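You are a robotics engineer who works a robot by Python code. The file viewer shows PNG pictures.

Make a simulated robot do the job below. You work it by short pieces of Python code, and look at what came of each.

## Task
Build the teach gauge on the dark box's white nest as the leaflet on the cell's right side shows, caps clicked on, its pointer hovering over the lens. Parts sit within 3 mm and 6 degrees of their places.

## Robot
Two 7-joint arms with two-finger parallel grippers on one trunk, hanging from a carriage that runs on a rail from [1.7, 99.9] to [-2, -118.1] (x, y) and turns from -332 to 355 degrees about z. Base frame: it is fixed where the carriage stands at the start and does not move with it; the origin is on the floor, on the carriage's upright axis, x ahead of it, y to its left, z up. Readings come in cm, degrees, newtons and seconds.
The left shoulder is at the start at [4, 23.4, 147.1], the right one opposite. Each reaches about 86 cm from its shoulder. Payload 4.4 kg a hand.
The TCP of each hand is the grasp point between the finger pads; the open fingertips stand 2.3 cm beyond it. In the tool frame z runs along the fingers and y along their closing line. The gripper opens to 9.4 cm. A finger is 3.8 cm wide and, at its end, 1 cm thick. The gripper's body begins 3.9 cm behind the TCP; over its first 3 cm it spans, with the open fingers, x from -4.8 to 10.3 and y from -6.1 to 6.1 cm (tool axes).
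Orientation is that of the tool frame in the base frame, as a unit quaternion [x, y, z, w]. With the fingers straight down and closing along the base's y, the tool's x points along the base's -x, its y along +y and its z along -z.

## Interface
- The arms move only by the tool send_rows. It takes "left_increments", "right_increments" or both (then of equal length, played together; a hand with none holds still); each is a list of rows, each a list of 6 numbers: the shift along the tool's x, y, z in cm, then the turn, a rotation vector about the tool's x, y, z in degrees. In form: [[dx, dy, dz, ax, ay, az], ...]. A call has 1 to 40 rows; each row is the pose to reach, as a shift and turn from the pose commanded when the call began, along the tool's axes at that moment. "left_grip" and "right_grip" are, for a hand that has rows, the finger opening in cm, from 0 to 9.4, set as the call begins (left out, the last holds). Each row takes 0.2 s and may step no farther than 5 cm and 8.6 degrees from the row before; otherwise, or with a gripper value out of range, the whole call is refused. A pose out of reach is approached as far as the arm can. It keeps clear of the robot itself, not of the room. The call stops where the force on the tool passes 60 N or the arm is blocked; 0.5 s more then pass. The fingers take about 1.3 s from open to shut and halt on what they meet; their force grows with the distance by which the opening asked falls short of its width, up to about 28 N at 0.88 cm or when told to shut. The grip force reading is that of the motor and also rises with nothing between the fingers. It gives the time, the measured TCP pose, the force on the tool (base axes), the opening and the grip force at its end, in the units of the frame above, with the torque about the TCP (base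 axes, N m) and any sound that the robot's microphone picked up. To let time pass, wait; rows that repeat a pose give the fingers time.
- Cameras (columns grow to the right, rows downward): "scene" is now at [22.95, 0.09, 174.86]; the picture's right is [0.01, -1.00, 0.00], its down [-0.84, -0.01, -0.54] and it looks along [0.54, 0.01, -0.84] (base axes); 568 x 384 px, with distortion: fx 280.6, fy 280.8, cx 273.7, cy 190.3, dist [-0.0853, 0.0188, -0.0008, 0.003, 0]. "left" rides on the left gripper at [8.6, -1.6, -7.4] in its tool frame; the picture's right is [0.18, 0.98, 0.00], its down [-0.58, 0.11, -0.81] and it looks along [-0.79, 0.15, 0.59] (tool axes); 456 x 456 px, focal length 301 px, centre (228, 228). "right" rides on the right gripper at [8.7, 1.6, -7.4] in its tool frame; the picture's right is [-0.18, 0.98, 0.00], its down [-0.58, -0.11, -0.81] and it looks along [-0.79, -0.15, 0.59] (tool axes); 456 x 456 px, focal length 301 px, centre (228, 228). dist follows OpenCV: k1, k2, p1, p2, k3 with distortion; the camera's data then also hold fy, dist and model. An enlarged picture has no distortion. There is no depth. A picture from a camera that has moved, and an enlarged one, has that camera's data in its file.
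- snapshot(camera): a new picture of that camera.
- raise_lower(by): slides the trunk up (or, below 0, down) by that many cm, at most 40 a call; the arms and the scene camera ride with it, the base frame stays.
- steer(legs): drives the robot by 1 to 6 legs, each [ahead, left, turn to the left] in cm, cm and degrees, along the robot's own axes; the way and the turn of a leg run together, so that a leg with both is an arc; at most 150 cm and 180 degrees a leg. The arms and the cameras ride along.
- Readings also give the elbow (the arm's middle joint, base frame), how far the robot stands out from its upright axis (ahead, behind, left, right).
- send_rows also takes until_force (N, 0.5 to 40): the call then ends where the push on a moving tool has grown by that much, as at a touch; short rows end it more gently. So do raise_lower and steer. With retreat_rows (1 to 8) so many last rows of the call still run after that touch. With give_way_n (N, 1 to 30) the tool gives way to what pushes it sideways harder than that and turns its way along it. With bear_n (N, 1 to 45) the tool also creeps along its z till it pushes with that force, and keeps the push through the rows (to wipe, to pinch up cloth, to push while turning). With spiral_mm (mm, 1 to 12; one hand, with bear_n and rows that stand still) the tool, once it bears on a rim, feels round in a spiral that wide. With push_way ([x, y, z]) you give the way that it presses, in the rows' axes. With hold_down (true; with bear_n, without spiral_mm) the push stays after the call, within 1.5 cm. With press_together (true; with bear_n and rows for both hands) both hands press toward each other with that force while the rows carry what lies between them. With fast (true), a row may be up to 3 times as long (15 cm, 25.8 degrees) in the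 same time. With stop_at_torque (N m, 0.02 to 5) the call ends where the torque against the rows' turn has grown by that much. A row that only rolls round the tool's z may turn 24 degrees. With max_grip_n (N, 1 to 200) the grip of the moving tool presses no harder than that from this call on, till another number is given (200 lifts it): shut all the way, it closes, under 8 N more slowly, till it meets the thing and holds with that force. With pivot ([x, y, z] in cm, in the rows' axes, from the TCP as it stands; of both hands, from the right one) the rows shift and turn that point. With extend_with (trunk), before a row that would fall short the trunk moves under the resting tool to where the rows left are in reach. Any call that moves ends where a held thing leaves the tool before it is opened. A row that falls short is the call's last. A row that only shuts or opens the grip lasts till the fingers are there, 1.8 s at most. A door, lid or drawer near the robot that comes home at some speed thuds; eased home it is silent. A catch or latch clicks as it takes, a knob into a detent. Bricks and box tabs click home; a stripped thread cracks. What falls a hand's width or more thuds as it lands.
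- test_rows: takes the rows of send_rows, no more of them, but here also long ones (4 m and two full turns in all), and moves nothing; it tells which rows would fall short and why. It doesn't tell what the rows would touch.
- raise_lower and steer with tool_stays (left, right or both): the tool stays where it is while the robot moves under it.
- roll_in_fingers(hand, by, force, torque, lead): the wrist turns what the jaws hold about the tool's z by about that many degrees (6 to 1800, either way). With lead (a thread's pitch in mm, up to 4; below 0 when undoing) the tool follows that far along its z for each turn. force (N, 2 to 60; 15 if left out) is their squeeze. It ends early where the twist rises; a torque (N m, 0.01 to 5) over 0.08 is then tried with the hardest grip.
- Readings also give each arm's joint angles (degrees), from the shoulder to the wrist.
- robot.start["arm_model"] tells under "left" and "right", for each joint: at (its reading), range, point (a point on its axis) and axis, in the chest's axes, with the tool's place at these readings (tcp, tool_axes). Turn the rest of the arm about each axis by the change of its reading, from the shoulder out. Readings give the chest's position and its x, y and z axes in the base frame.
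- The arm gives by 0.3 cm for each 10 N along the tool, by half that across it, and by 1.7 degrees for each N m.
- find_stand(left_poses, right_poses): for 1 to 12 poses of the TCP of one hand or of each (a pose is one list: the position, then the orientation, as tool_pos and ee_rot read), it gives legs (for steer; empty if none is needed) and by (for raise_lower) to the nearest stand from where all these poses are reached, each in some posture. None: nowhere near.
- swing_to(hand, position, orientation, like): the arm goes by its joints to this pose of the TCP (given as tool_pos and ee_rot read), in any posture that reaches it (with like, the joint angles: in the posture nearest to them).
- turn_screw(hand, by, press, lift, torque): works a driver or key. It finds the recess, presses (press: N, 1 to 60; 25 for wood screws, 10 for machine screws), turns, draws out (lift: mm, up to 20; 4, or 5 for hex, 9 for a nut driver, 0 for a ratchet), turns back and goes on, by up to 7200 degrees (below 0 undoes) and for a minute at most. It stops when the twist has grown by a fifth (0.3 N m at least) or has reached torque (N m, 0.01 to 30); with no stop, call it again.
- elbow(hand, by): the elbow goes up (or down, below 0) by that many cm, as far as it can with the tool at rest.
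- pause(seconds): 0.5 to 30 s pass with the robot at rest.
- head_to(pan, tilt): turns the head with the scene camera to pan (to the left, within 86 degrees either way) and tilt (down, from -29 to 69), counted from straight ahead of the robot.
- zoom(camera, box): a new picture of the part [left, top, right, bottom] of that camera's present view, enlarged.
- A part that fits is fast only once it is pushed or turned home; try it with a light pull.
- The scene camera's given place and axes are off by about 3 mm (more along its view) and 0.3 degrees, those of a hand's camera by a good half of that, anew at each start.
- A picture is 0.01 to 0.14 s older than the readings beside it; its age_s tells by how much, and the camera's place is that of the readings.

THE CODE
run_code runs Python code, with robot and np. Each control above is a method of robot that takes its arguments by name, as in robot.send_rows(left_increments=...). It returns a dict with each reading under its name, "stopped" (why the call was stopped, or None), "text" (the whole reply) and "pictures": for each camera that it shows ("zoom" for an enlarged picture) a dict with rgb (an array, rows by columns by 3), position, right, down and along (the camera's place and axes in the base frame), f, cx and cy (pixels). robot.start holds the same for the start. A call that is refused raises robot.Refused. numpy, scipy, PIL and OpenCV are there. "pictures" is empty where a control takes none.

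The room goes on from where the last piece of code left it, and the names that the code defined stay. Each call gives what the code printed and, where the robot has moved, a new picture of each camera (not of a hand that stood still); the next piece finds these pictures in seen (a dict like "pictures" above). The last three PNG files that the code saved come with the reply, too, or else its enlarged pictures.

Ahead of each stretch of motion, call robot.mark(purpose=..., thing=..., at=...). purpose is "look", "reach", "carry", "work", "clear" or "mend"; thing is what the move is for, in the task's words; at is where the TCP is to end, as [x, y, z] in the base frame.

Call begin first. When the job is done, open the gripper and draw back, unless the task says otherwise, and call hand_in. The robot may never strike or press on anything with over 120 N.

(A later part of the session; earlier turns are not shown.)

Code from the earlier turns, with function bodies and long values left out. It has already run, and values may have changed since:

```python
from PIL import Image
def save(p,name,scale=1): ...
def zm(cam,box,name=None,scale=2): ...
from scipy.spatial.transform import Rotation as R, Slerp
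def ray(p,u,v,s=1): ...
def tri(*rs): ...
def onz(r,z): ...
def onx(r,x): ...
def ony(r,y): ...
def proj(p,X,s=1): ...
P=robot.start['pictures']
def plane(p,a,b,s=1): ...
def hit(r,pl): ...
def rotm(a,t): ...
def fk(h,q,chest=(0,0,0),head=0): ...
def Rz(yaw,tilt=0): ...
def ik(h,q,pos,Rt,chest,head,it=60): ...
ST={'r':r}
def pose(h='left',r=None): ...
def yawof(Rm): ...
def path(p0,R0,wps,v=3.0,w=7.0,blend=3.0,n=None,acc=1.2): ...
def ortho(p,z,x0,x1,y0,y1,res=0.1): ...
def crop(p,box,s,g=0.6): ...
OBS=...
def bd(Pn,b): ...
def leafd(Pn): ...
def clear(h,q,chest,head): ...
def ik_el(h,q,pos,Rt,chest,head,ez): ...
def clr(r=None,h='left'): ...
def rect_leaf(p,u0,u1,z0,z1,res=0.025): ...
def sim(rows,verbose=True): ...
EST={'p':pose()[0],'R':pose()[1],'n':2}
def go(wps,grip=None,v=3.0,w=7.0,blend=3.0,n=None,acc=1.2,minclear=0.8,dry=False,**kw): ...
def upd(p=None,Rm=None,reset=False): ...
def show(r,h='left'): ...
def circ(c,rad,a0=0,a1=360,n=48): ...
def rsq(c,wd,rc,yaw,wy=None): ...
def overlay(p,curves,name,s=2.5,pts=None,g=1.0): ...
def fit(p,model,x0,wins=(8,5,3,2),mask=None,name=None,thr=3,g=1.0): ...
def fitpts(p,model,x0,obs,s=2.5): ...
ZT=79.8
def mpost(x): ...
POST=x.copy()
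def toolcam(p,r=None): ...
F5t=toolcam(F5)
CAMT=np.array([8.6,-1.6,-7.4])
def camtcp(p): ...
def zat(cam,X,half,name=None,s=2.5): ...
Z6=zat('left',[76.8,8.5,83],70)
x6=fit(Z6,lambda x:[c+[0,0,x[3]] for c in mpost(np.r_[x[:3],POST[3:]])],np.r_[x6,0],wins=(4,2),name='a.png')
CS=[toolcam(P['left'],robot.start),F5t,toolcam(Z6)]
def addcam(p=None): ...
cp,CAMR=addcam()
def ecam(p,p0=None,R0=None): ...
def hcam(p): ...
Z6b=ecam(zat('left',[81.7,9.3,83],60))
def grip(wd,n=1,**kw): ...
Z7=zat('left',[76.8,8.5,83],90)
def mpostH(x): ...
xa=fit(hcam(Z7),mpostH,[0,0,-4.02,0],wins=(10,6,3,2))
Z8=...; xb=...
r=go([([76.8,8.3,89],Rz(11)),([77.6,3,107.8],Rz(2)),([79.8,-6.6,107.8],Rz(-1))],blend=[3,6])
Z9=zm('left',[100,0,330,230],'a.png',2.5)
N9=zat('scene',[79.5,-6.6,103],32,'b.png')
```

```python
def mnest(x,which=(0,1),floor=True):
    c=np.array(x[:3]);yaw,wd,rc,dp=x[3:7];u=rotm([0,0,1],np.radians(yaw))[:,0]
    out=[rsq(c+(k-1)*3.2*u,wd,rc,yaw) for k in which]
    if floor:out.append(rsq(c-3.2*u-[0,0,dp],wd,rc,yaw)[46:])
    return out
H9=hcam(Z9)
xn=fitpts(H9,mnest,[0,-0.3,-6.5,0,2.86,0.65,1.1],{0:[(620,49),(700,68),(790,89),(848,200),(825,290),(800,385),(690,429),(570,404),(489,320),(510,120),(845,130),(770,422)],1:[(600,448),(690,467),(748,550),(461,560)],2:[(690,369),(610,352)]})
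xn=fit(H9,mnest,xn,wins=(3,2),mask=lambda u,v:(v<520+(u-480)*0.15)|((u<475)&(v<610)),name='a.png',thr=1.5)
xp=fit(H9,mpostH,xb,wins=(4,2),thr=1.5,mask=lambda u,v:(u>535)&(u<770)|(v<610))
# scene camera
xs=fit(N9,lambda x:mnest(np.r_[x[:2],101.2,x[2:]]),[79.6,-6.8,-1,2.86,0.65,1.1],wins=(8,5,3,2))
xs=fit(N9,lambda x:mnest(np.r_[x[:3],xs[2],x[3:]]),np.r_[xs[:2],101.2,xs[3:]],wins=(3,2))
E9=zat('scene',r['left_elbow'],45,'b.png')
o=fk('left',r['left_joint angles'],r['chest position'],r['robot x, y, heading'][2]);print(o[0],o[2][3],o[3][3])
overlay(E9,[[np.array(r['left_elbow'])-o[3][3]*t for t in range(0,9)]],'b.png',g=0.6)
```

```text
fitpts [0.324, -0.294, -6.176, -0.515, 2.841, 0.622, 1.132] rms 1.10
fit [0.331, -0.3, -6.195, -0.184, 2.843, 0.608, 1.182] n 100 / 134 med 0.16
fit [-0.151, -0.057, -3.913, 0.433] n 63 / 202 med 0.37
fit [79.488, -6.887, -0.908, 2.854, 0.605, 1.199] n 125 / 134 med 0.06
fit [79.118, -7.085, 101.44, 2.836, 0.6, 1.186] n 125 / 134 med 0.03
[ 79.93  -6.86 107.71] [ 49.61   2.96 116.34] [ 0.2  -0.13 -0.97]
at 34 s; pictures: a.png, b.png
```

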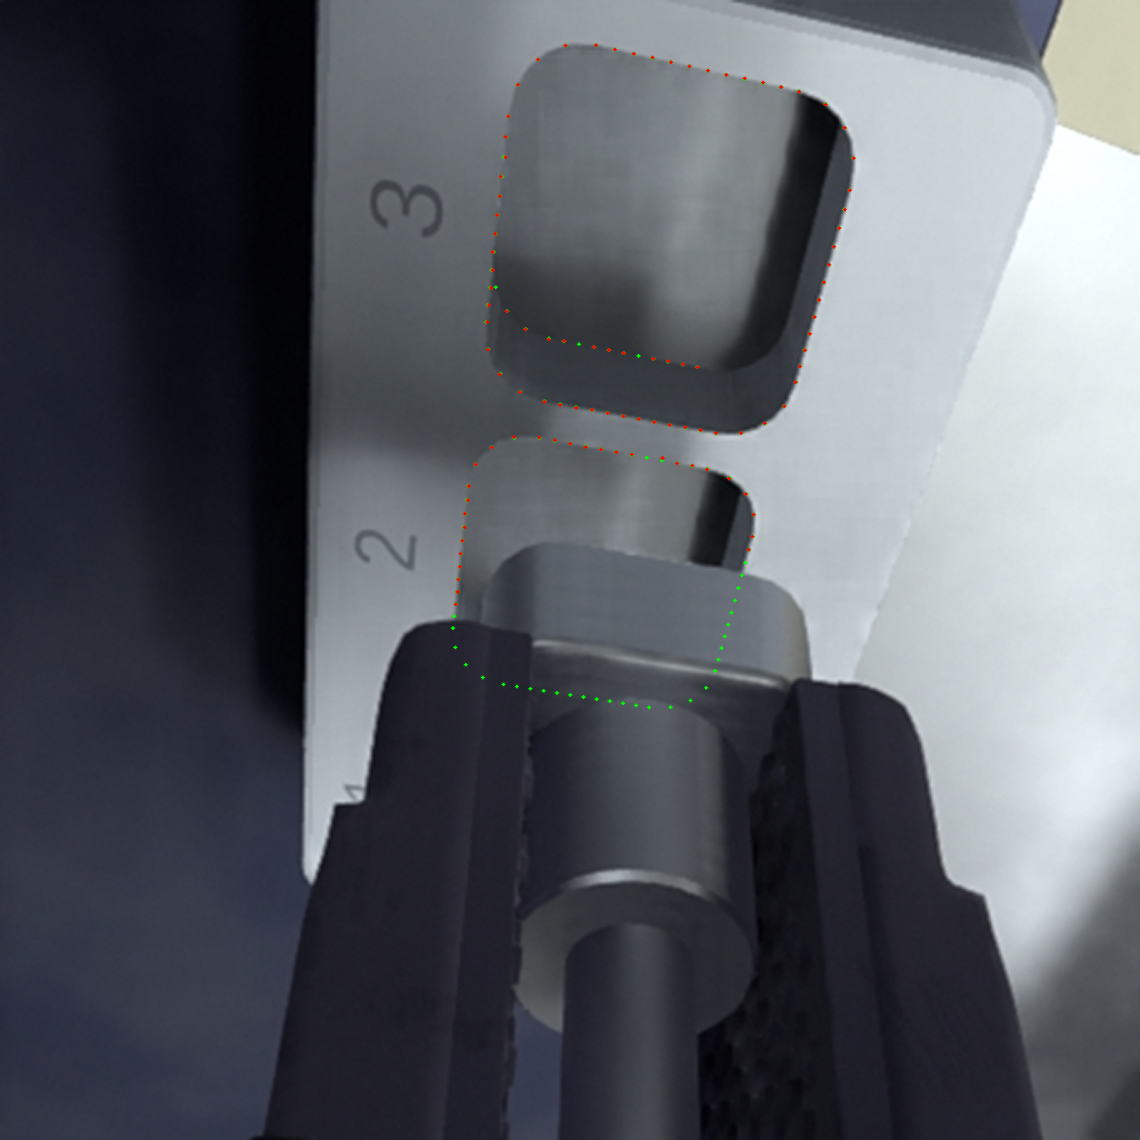

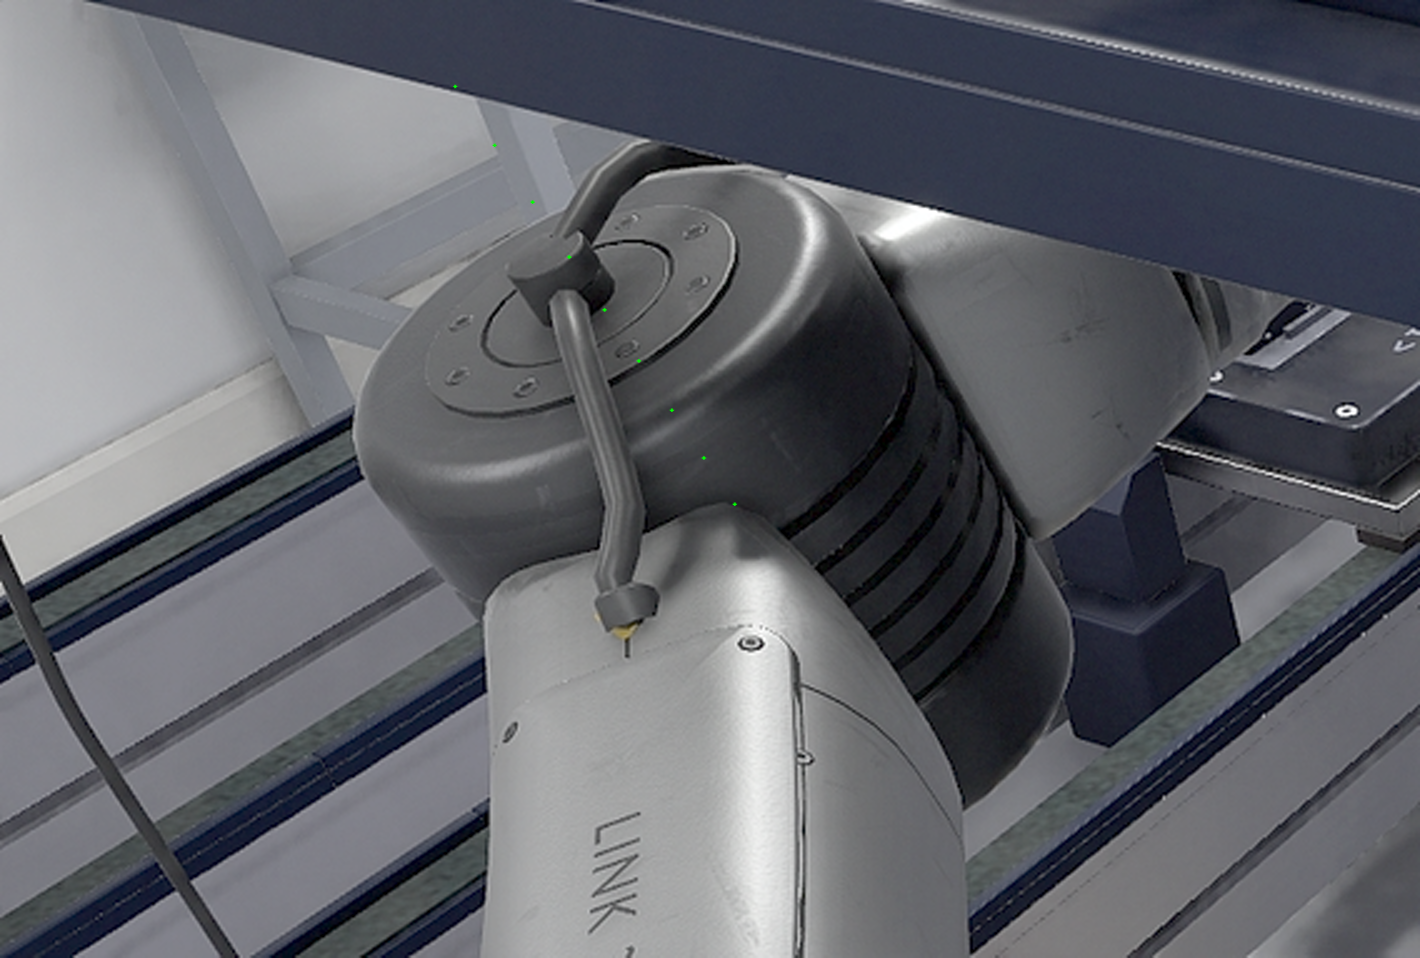

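```python
def clear(h,q,chest,head):
    p,Rm,pts,axs=fk(h,q,chest,head)
    t=np.linspace(0,1,15)[:,None]
    Pn=np.vstack([pts[1]+(pts[3]-pts[1])*t,pts[3]+(pts[4]-pts[3])*t,pts[4]+(pts[5]-pts[4])*t,pts[3],pts[5]])
    rad=np.r_[np.full(15,5.5),np.full(15,4.7),np.full(15,4),5.9,5.8]
    d={k:float((bd(Pn,b)-rad).min()) for k,b in OBS.items()};d['leaf']=float((leafd(Pn)-rad).min())
    return {k:round(v,1) for k,v in sorted(d.items(),key=lambda x:x[1])[:3]}
def h2w(X): return EST['p']+np.array(X)@(EST['R']@Rz(0).T).T
def shifted(p,d):
    q=dict(p);q['position']=p['position']+d;return q
NW=h2w(xn[:3]);print('pocket2 world',NW)
SOFF=NW-xs[:3];N9s=shifted(N9,SOFF)
def mfoot(x):
    c=np.array(x[:3]);yw=x[3]
    return [h2w(rsq(c+[0,0,0.03],2.77,0.6,yw)[14:48]),h2w(rsq(c+[0,0,1.39],2.75,0.58,yw)[16:31]),h2w(circ(c+[0,0,3.44],0.98,160,230,8))]
overlay(N9s,mfoot(xb)+[h2w(c) for c in mnest(xn)],'a.png',s=6,g=0.6)
Image.open('a.png').crop((1300,680,2200,1750)).save('a.png')
```

```text
pocket2 world [ 80.12  -6.89 101.53]
at 34 s; pictures: a.png
```

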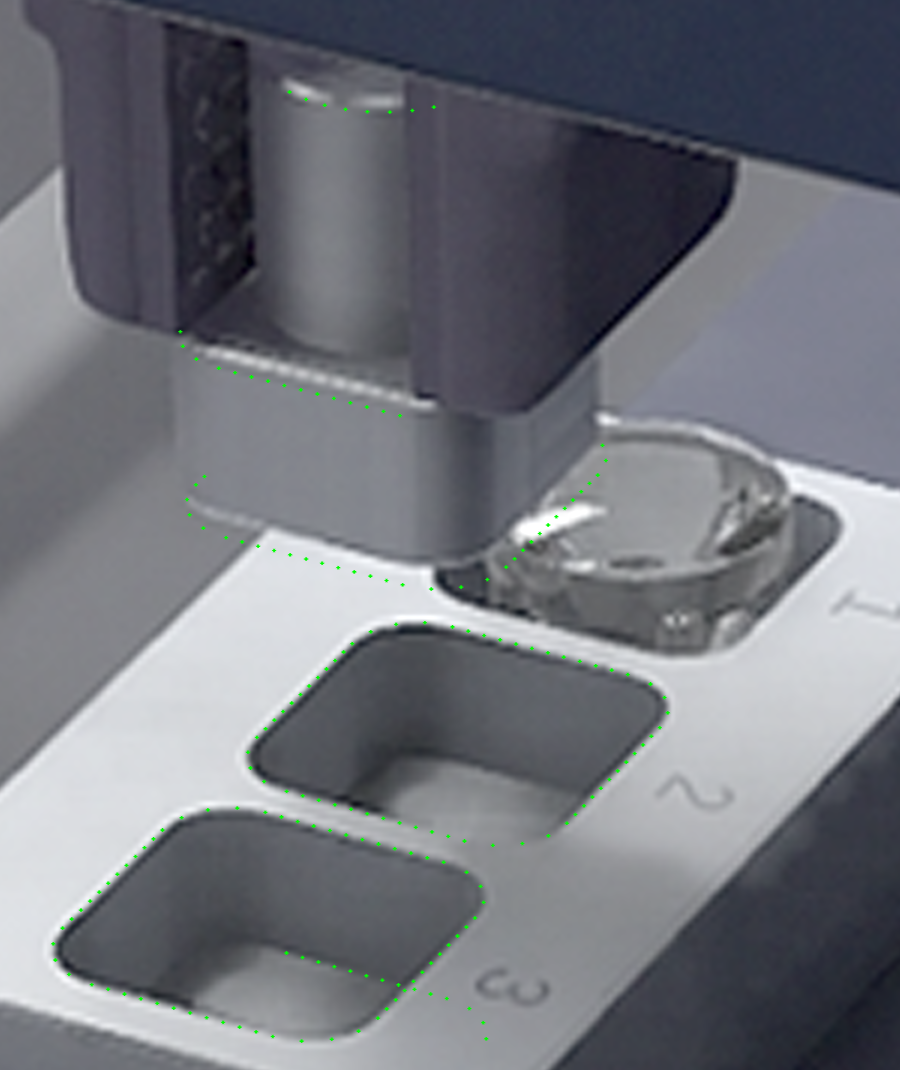

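```python
POST[3:]*=0.987
HC=Rz(0)@CAMT
xb=np.r_[HC+(xb[:3]-HC)*0.987,xb[3]];print(xb)
def rel(d,dyaw=0,via=None,**kw):
    Rn=rotm([0,0,1],np.radians(dyaw))@EST['R']
    wps=[(h2w(v_),Rn) for v_ in (via or [])]+[(h2w(d),Rn)]
    return go(wps,**kw)
d=xn[:3]-xb[:3]
r=rel(d+[0,0,0.4],-0.3,v=1.0,acc=0.5)
Z10=zm('left',[140,10,330,200]);addcam(Z10);H10=hcam(Z10)
NP=xn[4:].copy()
xn2=fit(H10,lambda x:mnest(np.r_[x,NP],which=(0,)),np.r_[xb[:3]-[0,0,0.4],0.1],wins=(10,6,3,2),thr=1.5)
overlay(H10,mnest(np.r_[xn2,NP])+mpostH(xb),'a.png')
print('offset',xn2-xb)
```

```text
[-0.24 -0.07 -3.79  0.15]
sim 4 rows; end q [  82.  107.  -73.   70.   89. -100.   22.] elb [ 49.6   3.  116.1] err 0.00 {'beam': 3.1, 'glass': 8.8, 'cable': 12.3}
t 34.9 stop None | pos [ 80.39  -7.06 105.77] yaw -1.3 lean [0.23 0.23] w 1.91 gf 21.0 F [-0.4, -0.1, -0.1] M [0.0, 0.02, 0.03] 
    q [81.7, 106.9, -72.0, 70.2, 88.5, -100.1, 22.3] elb [49.51, 3.06, 116.1] chest [-0.49, -30.42, 114.04]
    est [ 80.37  -6.9  105.74] {'beam': 3.2, 'glass': 9.0, 'cable': 12.7}
fit [-0.179, 0.04, -4.193, 0.296] n 65 / 74 med 0.17
offset [ 0.06  0.11 -0.4   0.15]
at 35 s; pictures: scene, left, a.png
```

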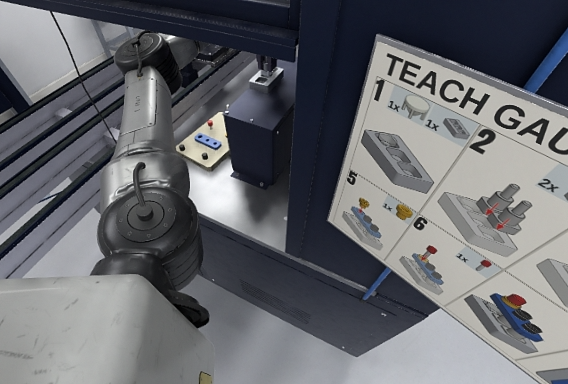

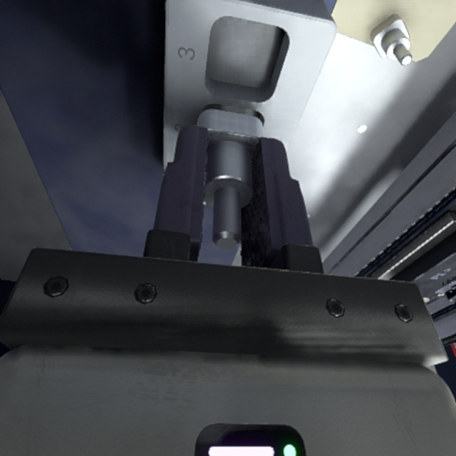

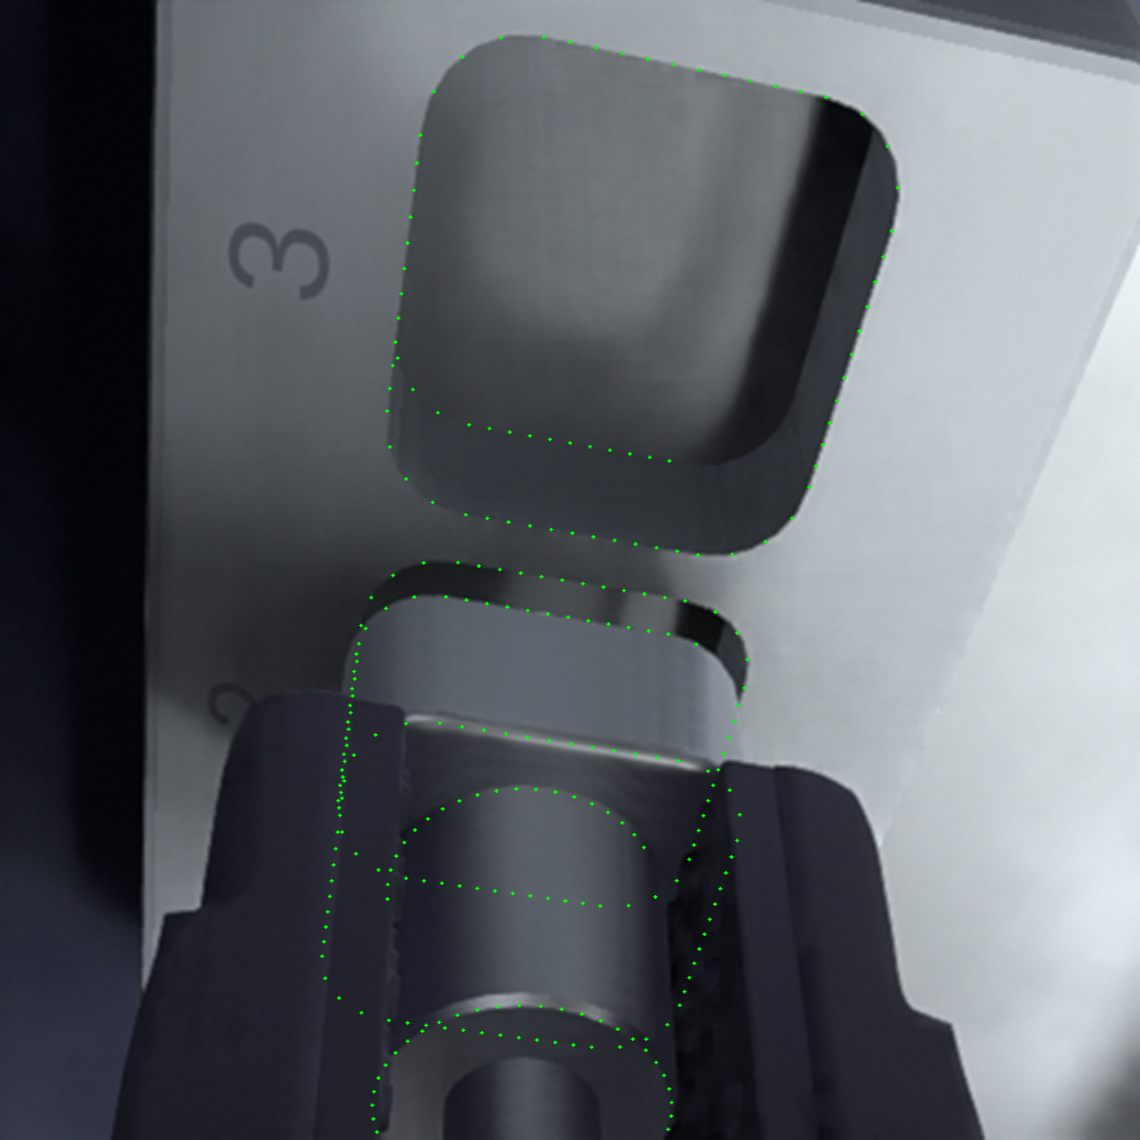

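```python
z0=EST['p'][2]
r=rel([0.05,0.09,-1.75],0.1,via=[[0.05,0.09,-0.2]],v=0.25,acc=0.25,blend=0.05,until_force=5)
print('sank',z0-r['left_tool_pos'][2])
Z11=zm('left',[140,0,340,200]);H11=hcam(Z11)
xn3=fit(H11,lambda x:mnest(np.r_[x,NP],which=(0,)),np.r_[xb[:2],xn2[2]+z0-r['left_tool_pos'][2],0.1],wins=(12,8,4,2),thr=1.5)
overlay(H11,mnest(np.r_[xn3,NP])+mpostH(xb),'a.png')
print('offset',xn3-xb)
zat('scene',[79.5,-6.6,103],32,'b.png');
```

```text
sim 8 rows; end q [ 82. 107. -75.  71.  90. -97.  22.] elb [ 49.6   3.  116. ] err 0.00 {'beam': 3.2, 'glass': 9.0, 'cable': 12.4}
t 37.0 stop None | pos [ 80.46  -6.81 103.99] yaw -1.3 lean [0.23 0.23] w 1.91 gf 22.0 F [-0.3, 0.6, -0.5] M [-0.03, 0.01, 0.0] 
    q [81.5, 107.2, -74.9, 70.3, 89.8, -97.2, 22.1] elb [49.42, 2.87, 116.04] chest [-0.5, -30.42, 114.04]
    est [ 80.44  -6.81 103.99] {'beam': 3.3, 'glass': 9.1, 'cable': 12.6}
sank 1.7455407513638193
fit [-0.337, -0.108, -2.522, 0.125] n 71 / 74 med 0.02
offset [-0.09 -0.04  1.27 -0.02]
at 37 s; pictures: scene, left, a.png, b.png
```

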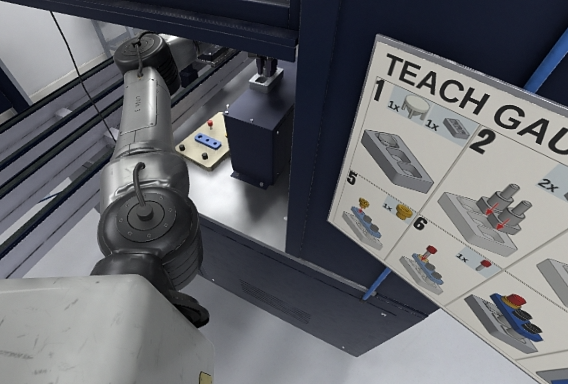

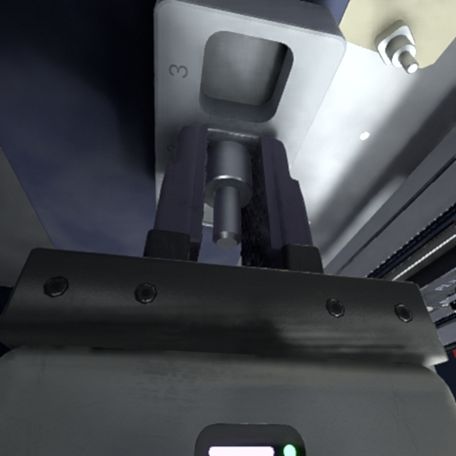

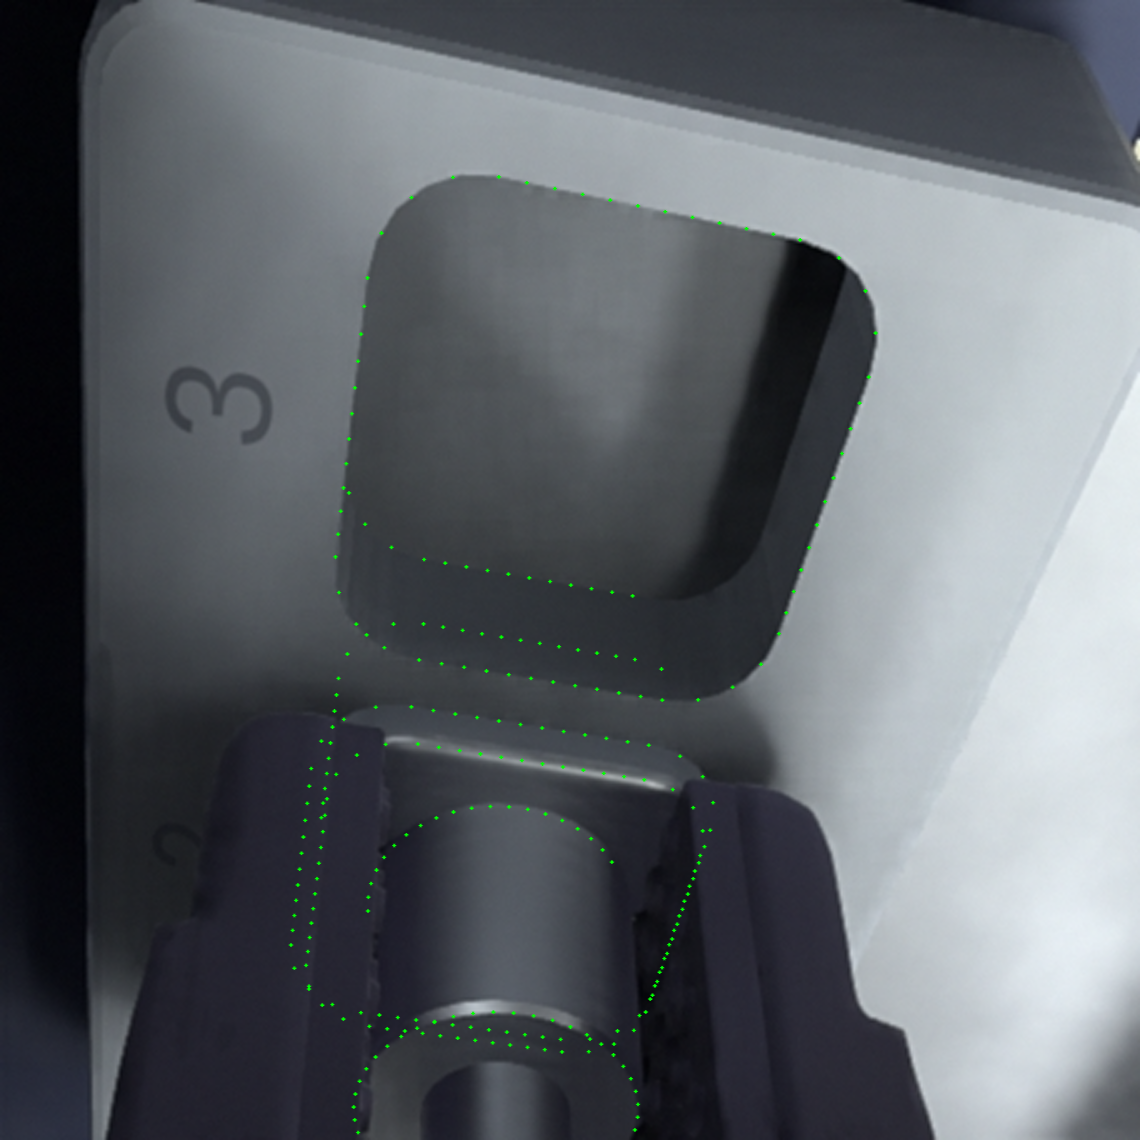

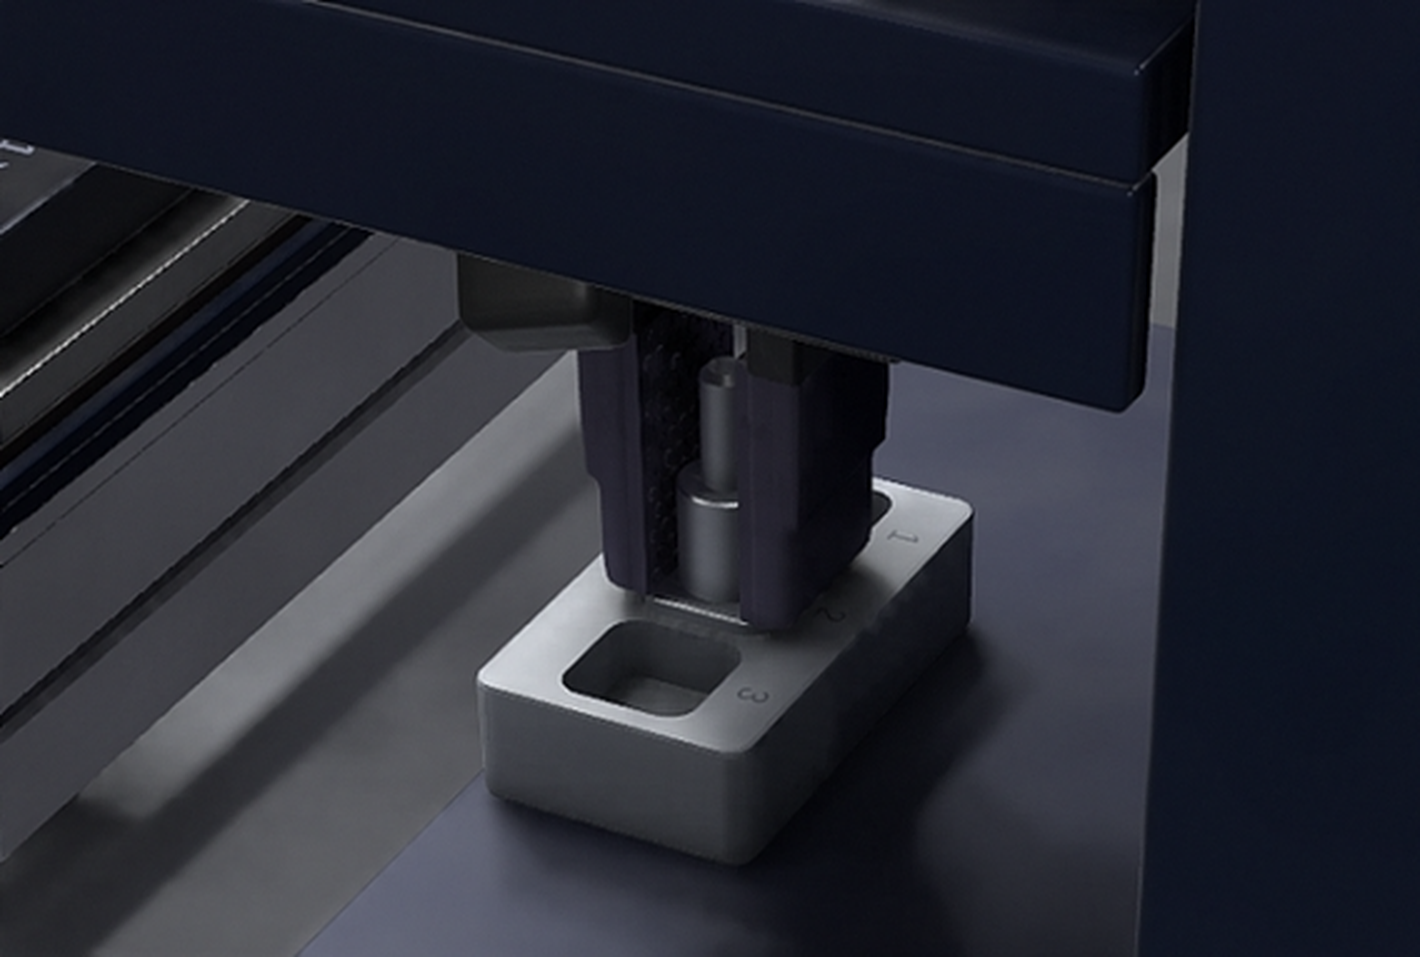

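```python
POST[3:]*=0.994
NWs=[h2w(xn3[:3])];print(NWs)
robot.mark(purpose='clear',thing='first post',at=[80.4,-6.8,109])
r=grip(3.2)
robot.mark(purpose='reach',thing='second post',at=[81.8,9.5,83.8])
p=EST['p'].copy()
r=go([([p[0]-0.3,p[1],109.6],Rz(-1.2)),([80.5,4,108],Rz(-18)),([81.6,9.0,94],Rz(-36)),([81.7,9.55,89.4],Rz(-38))],blend=[1.2,5,2])
Z12=zat('left',[81.7,9.5,83],70);addcam(Z12)
x12=fit(hcam(Z12),mpostH,[-0.1,-0.1,-9.4,0],wins=(14,10,6,3,2),name='a.png')
print(robot.test_rows(left_increments=[[0,0,3,0,0,0],[0,0,5.8,0,0,0]])['text'])
zat('scene',[79.5,-6.6,103],32,'b.png');
```

```text
[array([ 80.11,  -6.9 , 101.46])]
t 37.8 stop None | pos [ 80.45  -6.86 104.04] yaw -1.3 lean [0.23 0.23] w 3.2 gf 0.0 F [0.2, 0.5, -0.6] M [0.0, -0.01, -0.02] 
    q [81.5, 107.2, -74.8, 70.3, 89.7, -97.3, 22.1] elb [49.42, 2.87, 116.04] chest [-0.49, -30.42, 114.04]
    {'left_mean force': [-0.42, 0.01, -0.69], 'right_mean force': [0.01, 0.03, 0.1]}
sim 15 rows; end q [  98.  105. -115.   38.  103.  -78.  -46.] elb [ 50.5   1.9 111.8] err 0.00 {'beam': 2.6, 'glass': 8.3, 'cable': 11.0, 'box': 8.6}
t 41.3 stop None | pos [81.65  9.4  89.35] yaw -37.8 lean [-0.04 -0.11] w 3.2 gf 0.1 F [0.0, 0.1, -0.4] M [-0.01, 0.0, 0.01] 
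    q [93.4, 104.1, -114.8, 37.4, 106.9, -76.6, -46.4] elb [50.73, 1.67, 112.38] chest [-0.6, -30.5, 113.93]
    est [81.69  9.51 89.39] {'beam': 7.2, 'box': 8.2, 'glass': 12.9}
fit [-0.038, -0.134, -9.356, 0.985] n 156 / 202 med 0.41
every row is in reach
at 41 s; pictures: scene, left, a.png, b.png
```

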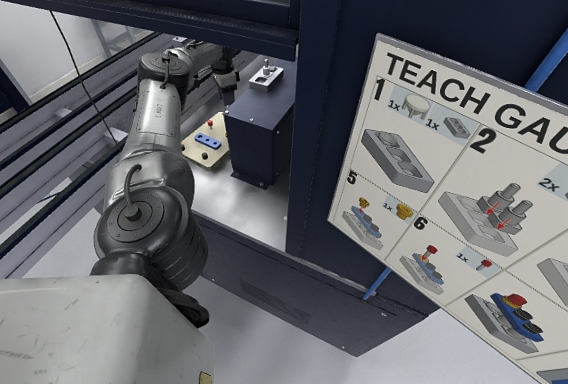

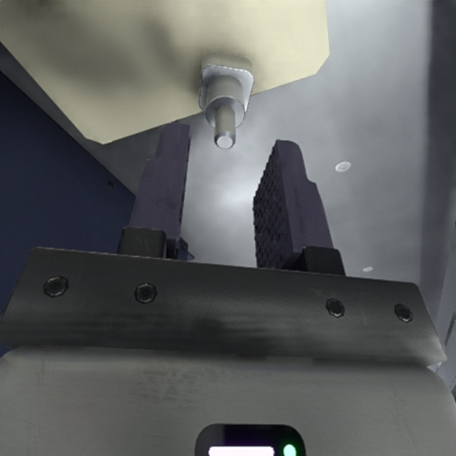

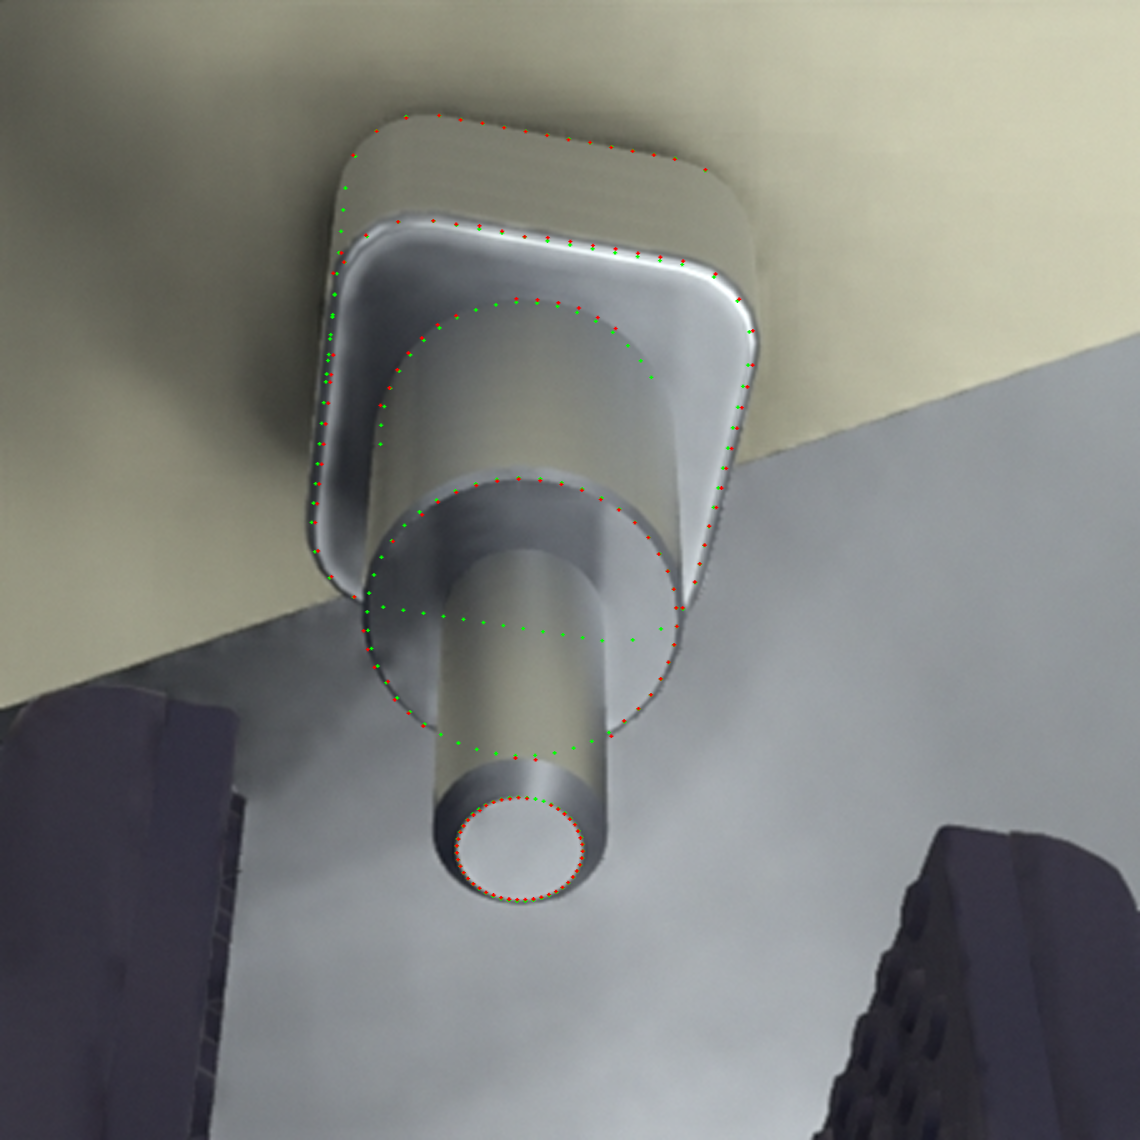

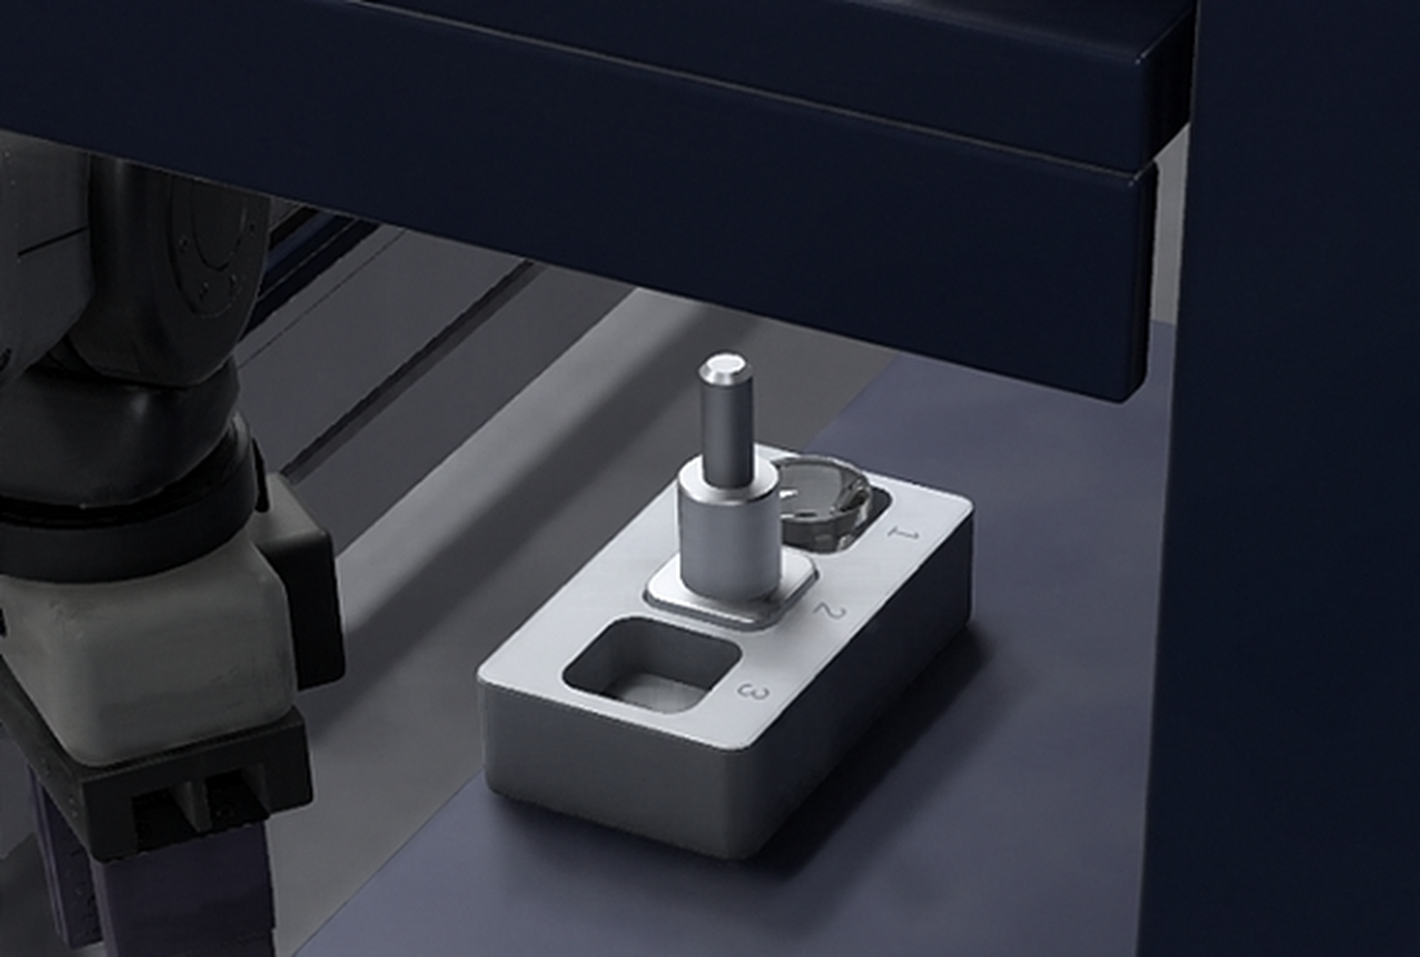

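```python
r=robot.raise_lower(by=-3);ST['r']=r;show(r);upd(EST['p']-[0,0,3],EST['R'])
Z13=zat('left',h2w([0,0,-3.3]),85);addcam(Z13)
x13=fit(hcam(Z13),mpostH,x12+[0,0,3,0],wins=(14,10,6,3,2))
assert np.linalg.norm(x13[:3]-x12[:3]-[0,0,3])<0.4
r=rel(x13[:3]-[-0.1,-0.07,-3.78],0.8,v=1.5,acc=0.7)
Z14=zm('left',[140,90,320,270]);addcam(Z14)
xa=fit(hcam(Z14),mpostH,[-0.1,-0.07,-3.78,0],wins=(10,6,3,2))
assert abs(xa[1]+0.07)<0.15 and r['stopped'] is None
r=grip(0)
Z15=zm('left',[140,90,320,270])
xb2=fit(hcam(Z15),mpostH,xa,wins=(10,6,3,2),name='a.png')
xb1=fit(hcam(Z8),mpostH,xb,wins=(10,6,3,2))
```

```text
t 42.3 stop None | pos [81.78  9.51 86.48] yaw -37.8 lean [-0.04 -0.11] w 3.2 gf 0.0 F [0.3, -0.4, -0.2] M [0.0, 0.02, -0.01] 
    q [94.1, 104.3, -114.5, 37.6, 106.0, -76.9, -46.2] elb [50.46, 1.53, 109.24] chest [-0.38, -30.42, 110.98]
fit [-0.004, -0.14, -6.451, 0.766] n 163 / 202 med 0.37
sim 4 rows; end q [  99.  103. -125.   35.  111.  -73.  -47.] elb [ 51.3   1.1 108.2] err 0.00 {'box': 6.6, 'beam': 10.2, 'conv': 10.2}
t 43.3 stop None | pos [81.67  9.22 83.77] yaw -37.4 lean [-0.07 -0.22] w 3.2 gf 0.1 F [-0.6, 0.0, -0.2] M [0.01, -0.01, -0.03] 
    q [99.1, 102.8, -125.5, 35.3, 111.2, -73.4, -47.3] elb [51.24, 1.14, 108.23] chest [-0.4, -30.43, 110.98]
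    est [81.72  9.34 83.75] {'box': 6.5, 'conv': 10.4, 'beam': 10.8}
fit [-0.1, -0.025, -3.846, 2.731] n 142 / 202 med 0.45
t 44.5 stop None | pos [81.71  9.26 83.79] yaw -37.4 lean [-0.07 -0.22] w 1.92 gf 20.1 F [-0.1, 0.8, 0.7] M [0.07, -0.01, -0.02] 
    q [99.3, 102.6, -125.7, 35.0, 111.4, -73.5, -47.5] elb [51.24, 1.14, 108.23] chest [-0.39, -30.42, 110.98]
    {'left_mean force': [0.11, 0.2, 0.51], 'right_mean force': [-0.04, -0.19, 0.18]}
fit [-0.107, -0.068, -3.867, 0.294] n 104 / 202 med 0.38
fit [-0.295, -0.077, -3.723, -0.022] n 106 / 202 med 0.39
at 45 s; pictures: scene, right, left, a.png
```

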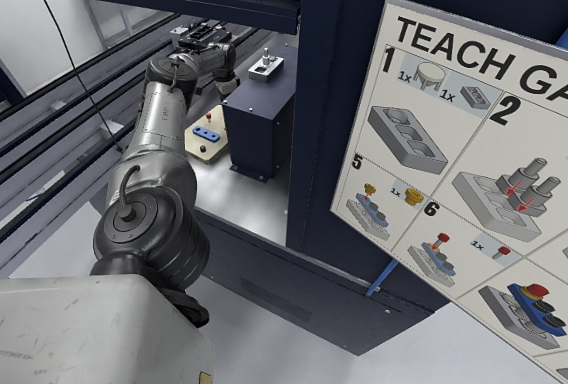

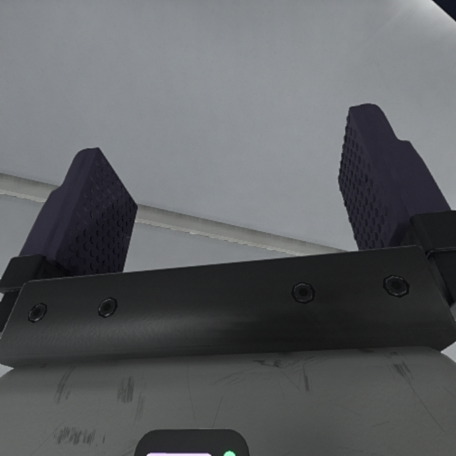

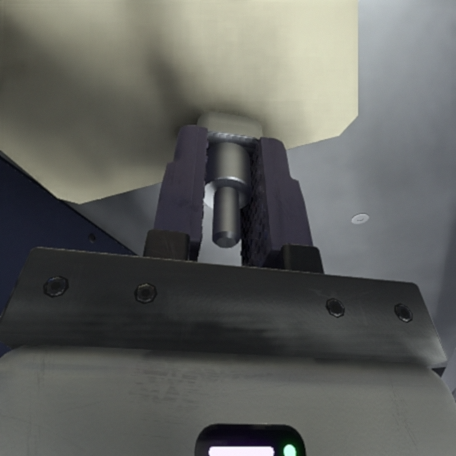

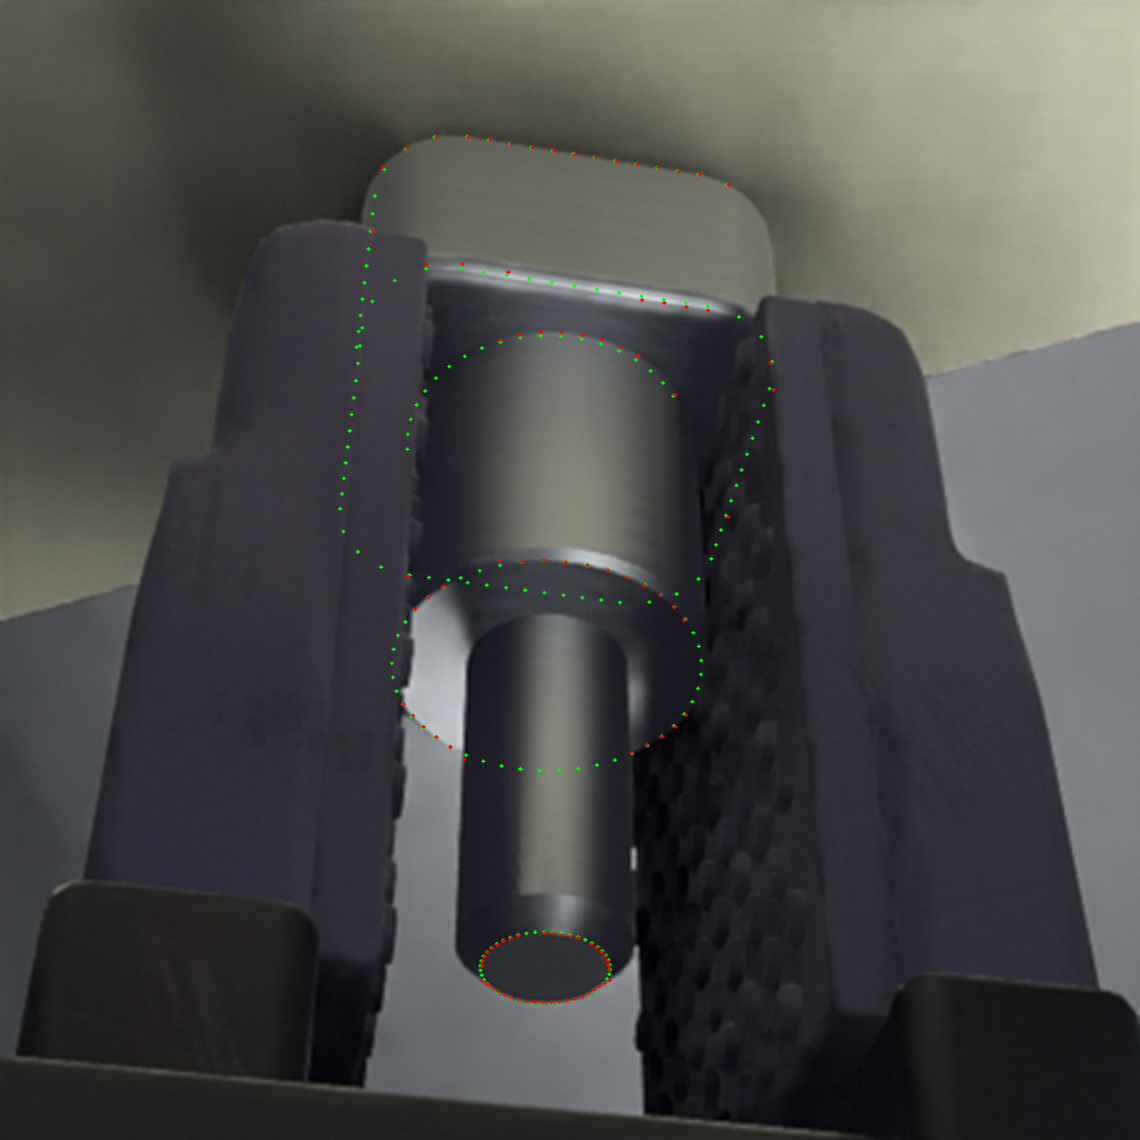

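```python
robot.mark(purpose='carry',thing='second post',at=[77.0,-6.8,104.2])
r=go([([81.2,9.0,89],Rz(-35)),([76.5,3,108],Rz(-8)),([76.7,-6.77,108],Rz(-1.4)),([77.0,-6.77,106.2],Rz(-1.4))],blend=[3,6,1.2])
Z16=zm('left',[140,40,340,240],'a.png',2.5);addcam(Z16);H16=hcam(Z16)
xn=fit(H16,lambda x:mnest(np.r_[x,NP],which=(1,),floor=False),np.r_[xb2[:3]-[0,0,0.8],0.3],wins=(10,6,3,2),thr=1.5,mask=lambda u,v:v<385+(u-400)*0.16,name='a.png')
print('offset',xn-xb2)
N16=zat('scene',[79.5,-6.6,103],32,'b.png');
```

```text
sim 15 rows; end q [  73.  113.  -64.   78.   95. -101.   26.] elb [ 47.2   5.1 115.9] err 0.00 {'box': 7.0, 'beam': 2.3, 'conv': 10.9, 'cable': 8.2, 'glass': 8.6}
t 48.0 stop None | pos [ 77.15  -6.98 106.25] yaw -1.4 lean [ 0.34 -0.  ] w 1.92 gf 20.5 F [0.5, 0.5, -0.7] M [-0.01, 0.02, 0.01] 
    q [68.8, 113.3, -62.5, 77.9, 96.4, -99.1, 25.7] elb [46.78, 4.79, 116.89] chest [-0.39, -30.43, 110.98]
    est [ 77.05  -6.83 106.22] {'beam': 2.6, 'glass': 8.3, 'cable': 10.3}
fit [-0.199, -0.005, -4.621, -0.09] n 16 / 60 med 0.11
offset [-0.09  0.06 -0.75 -0.38]
at 48 s; pictures: scene, left, a.png, b.png
```

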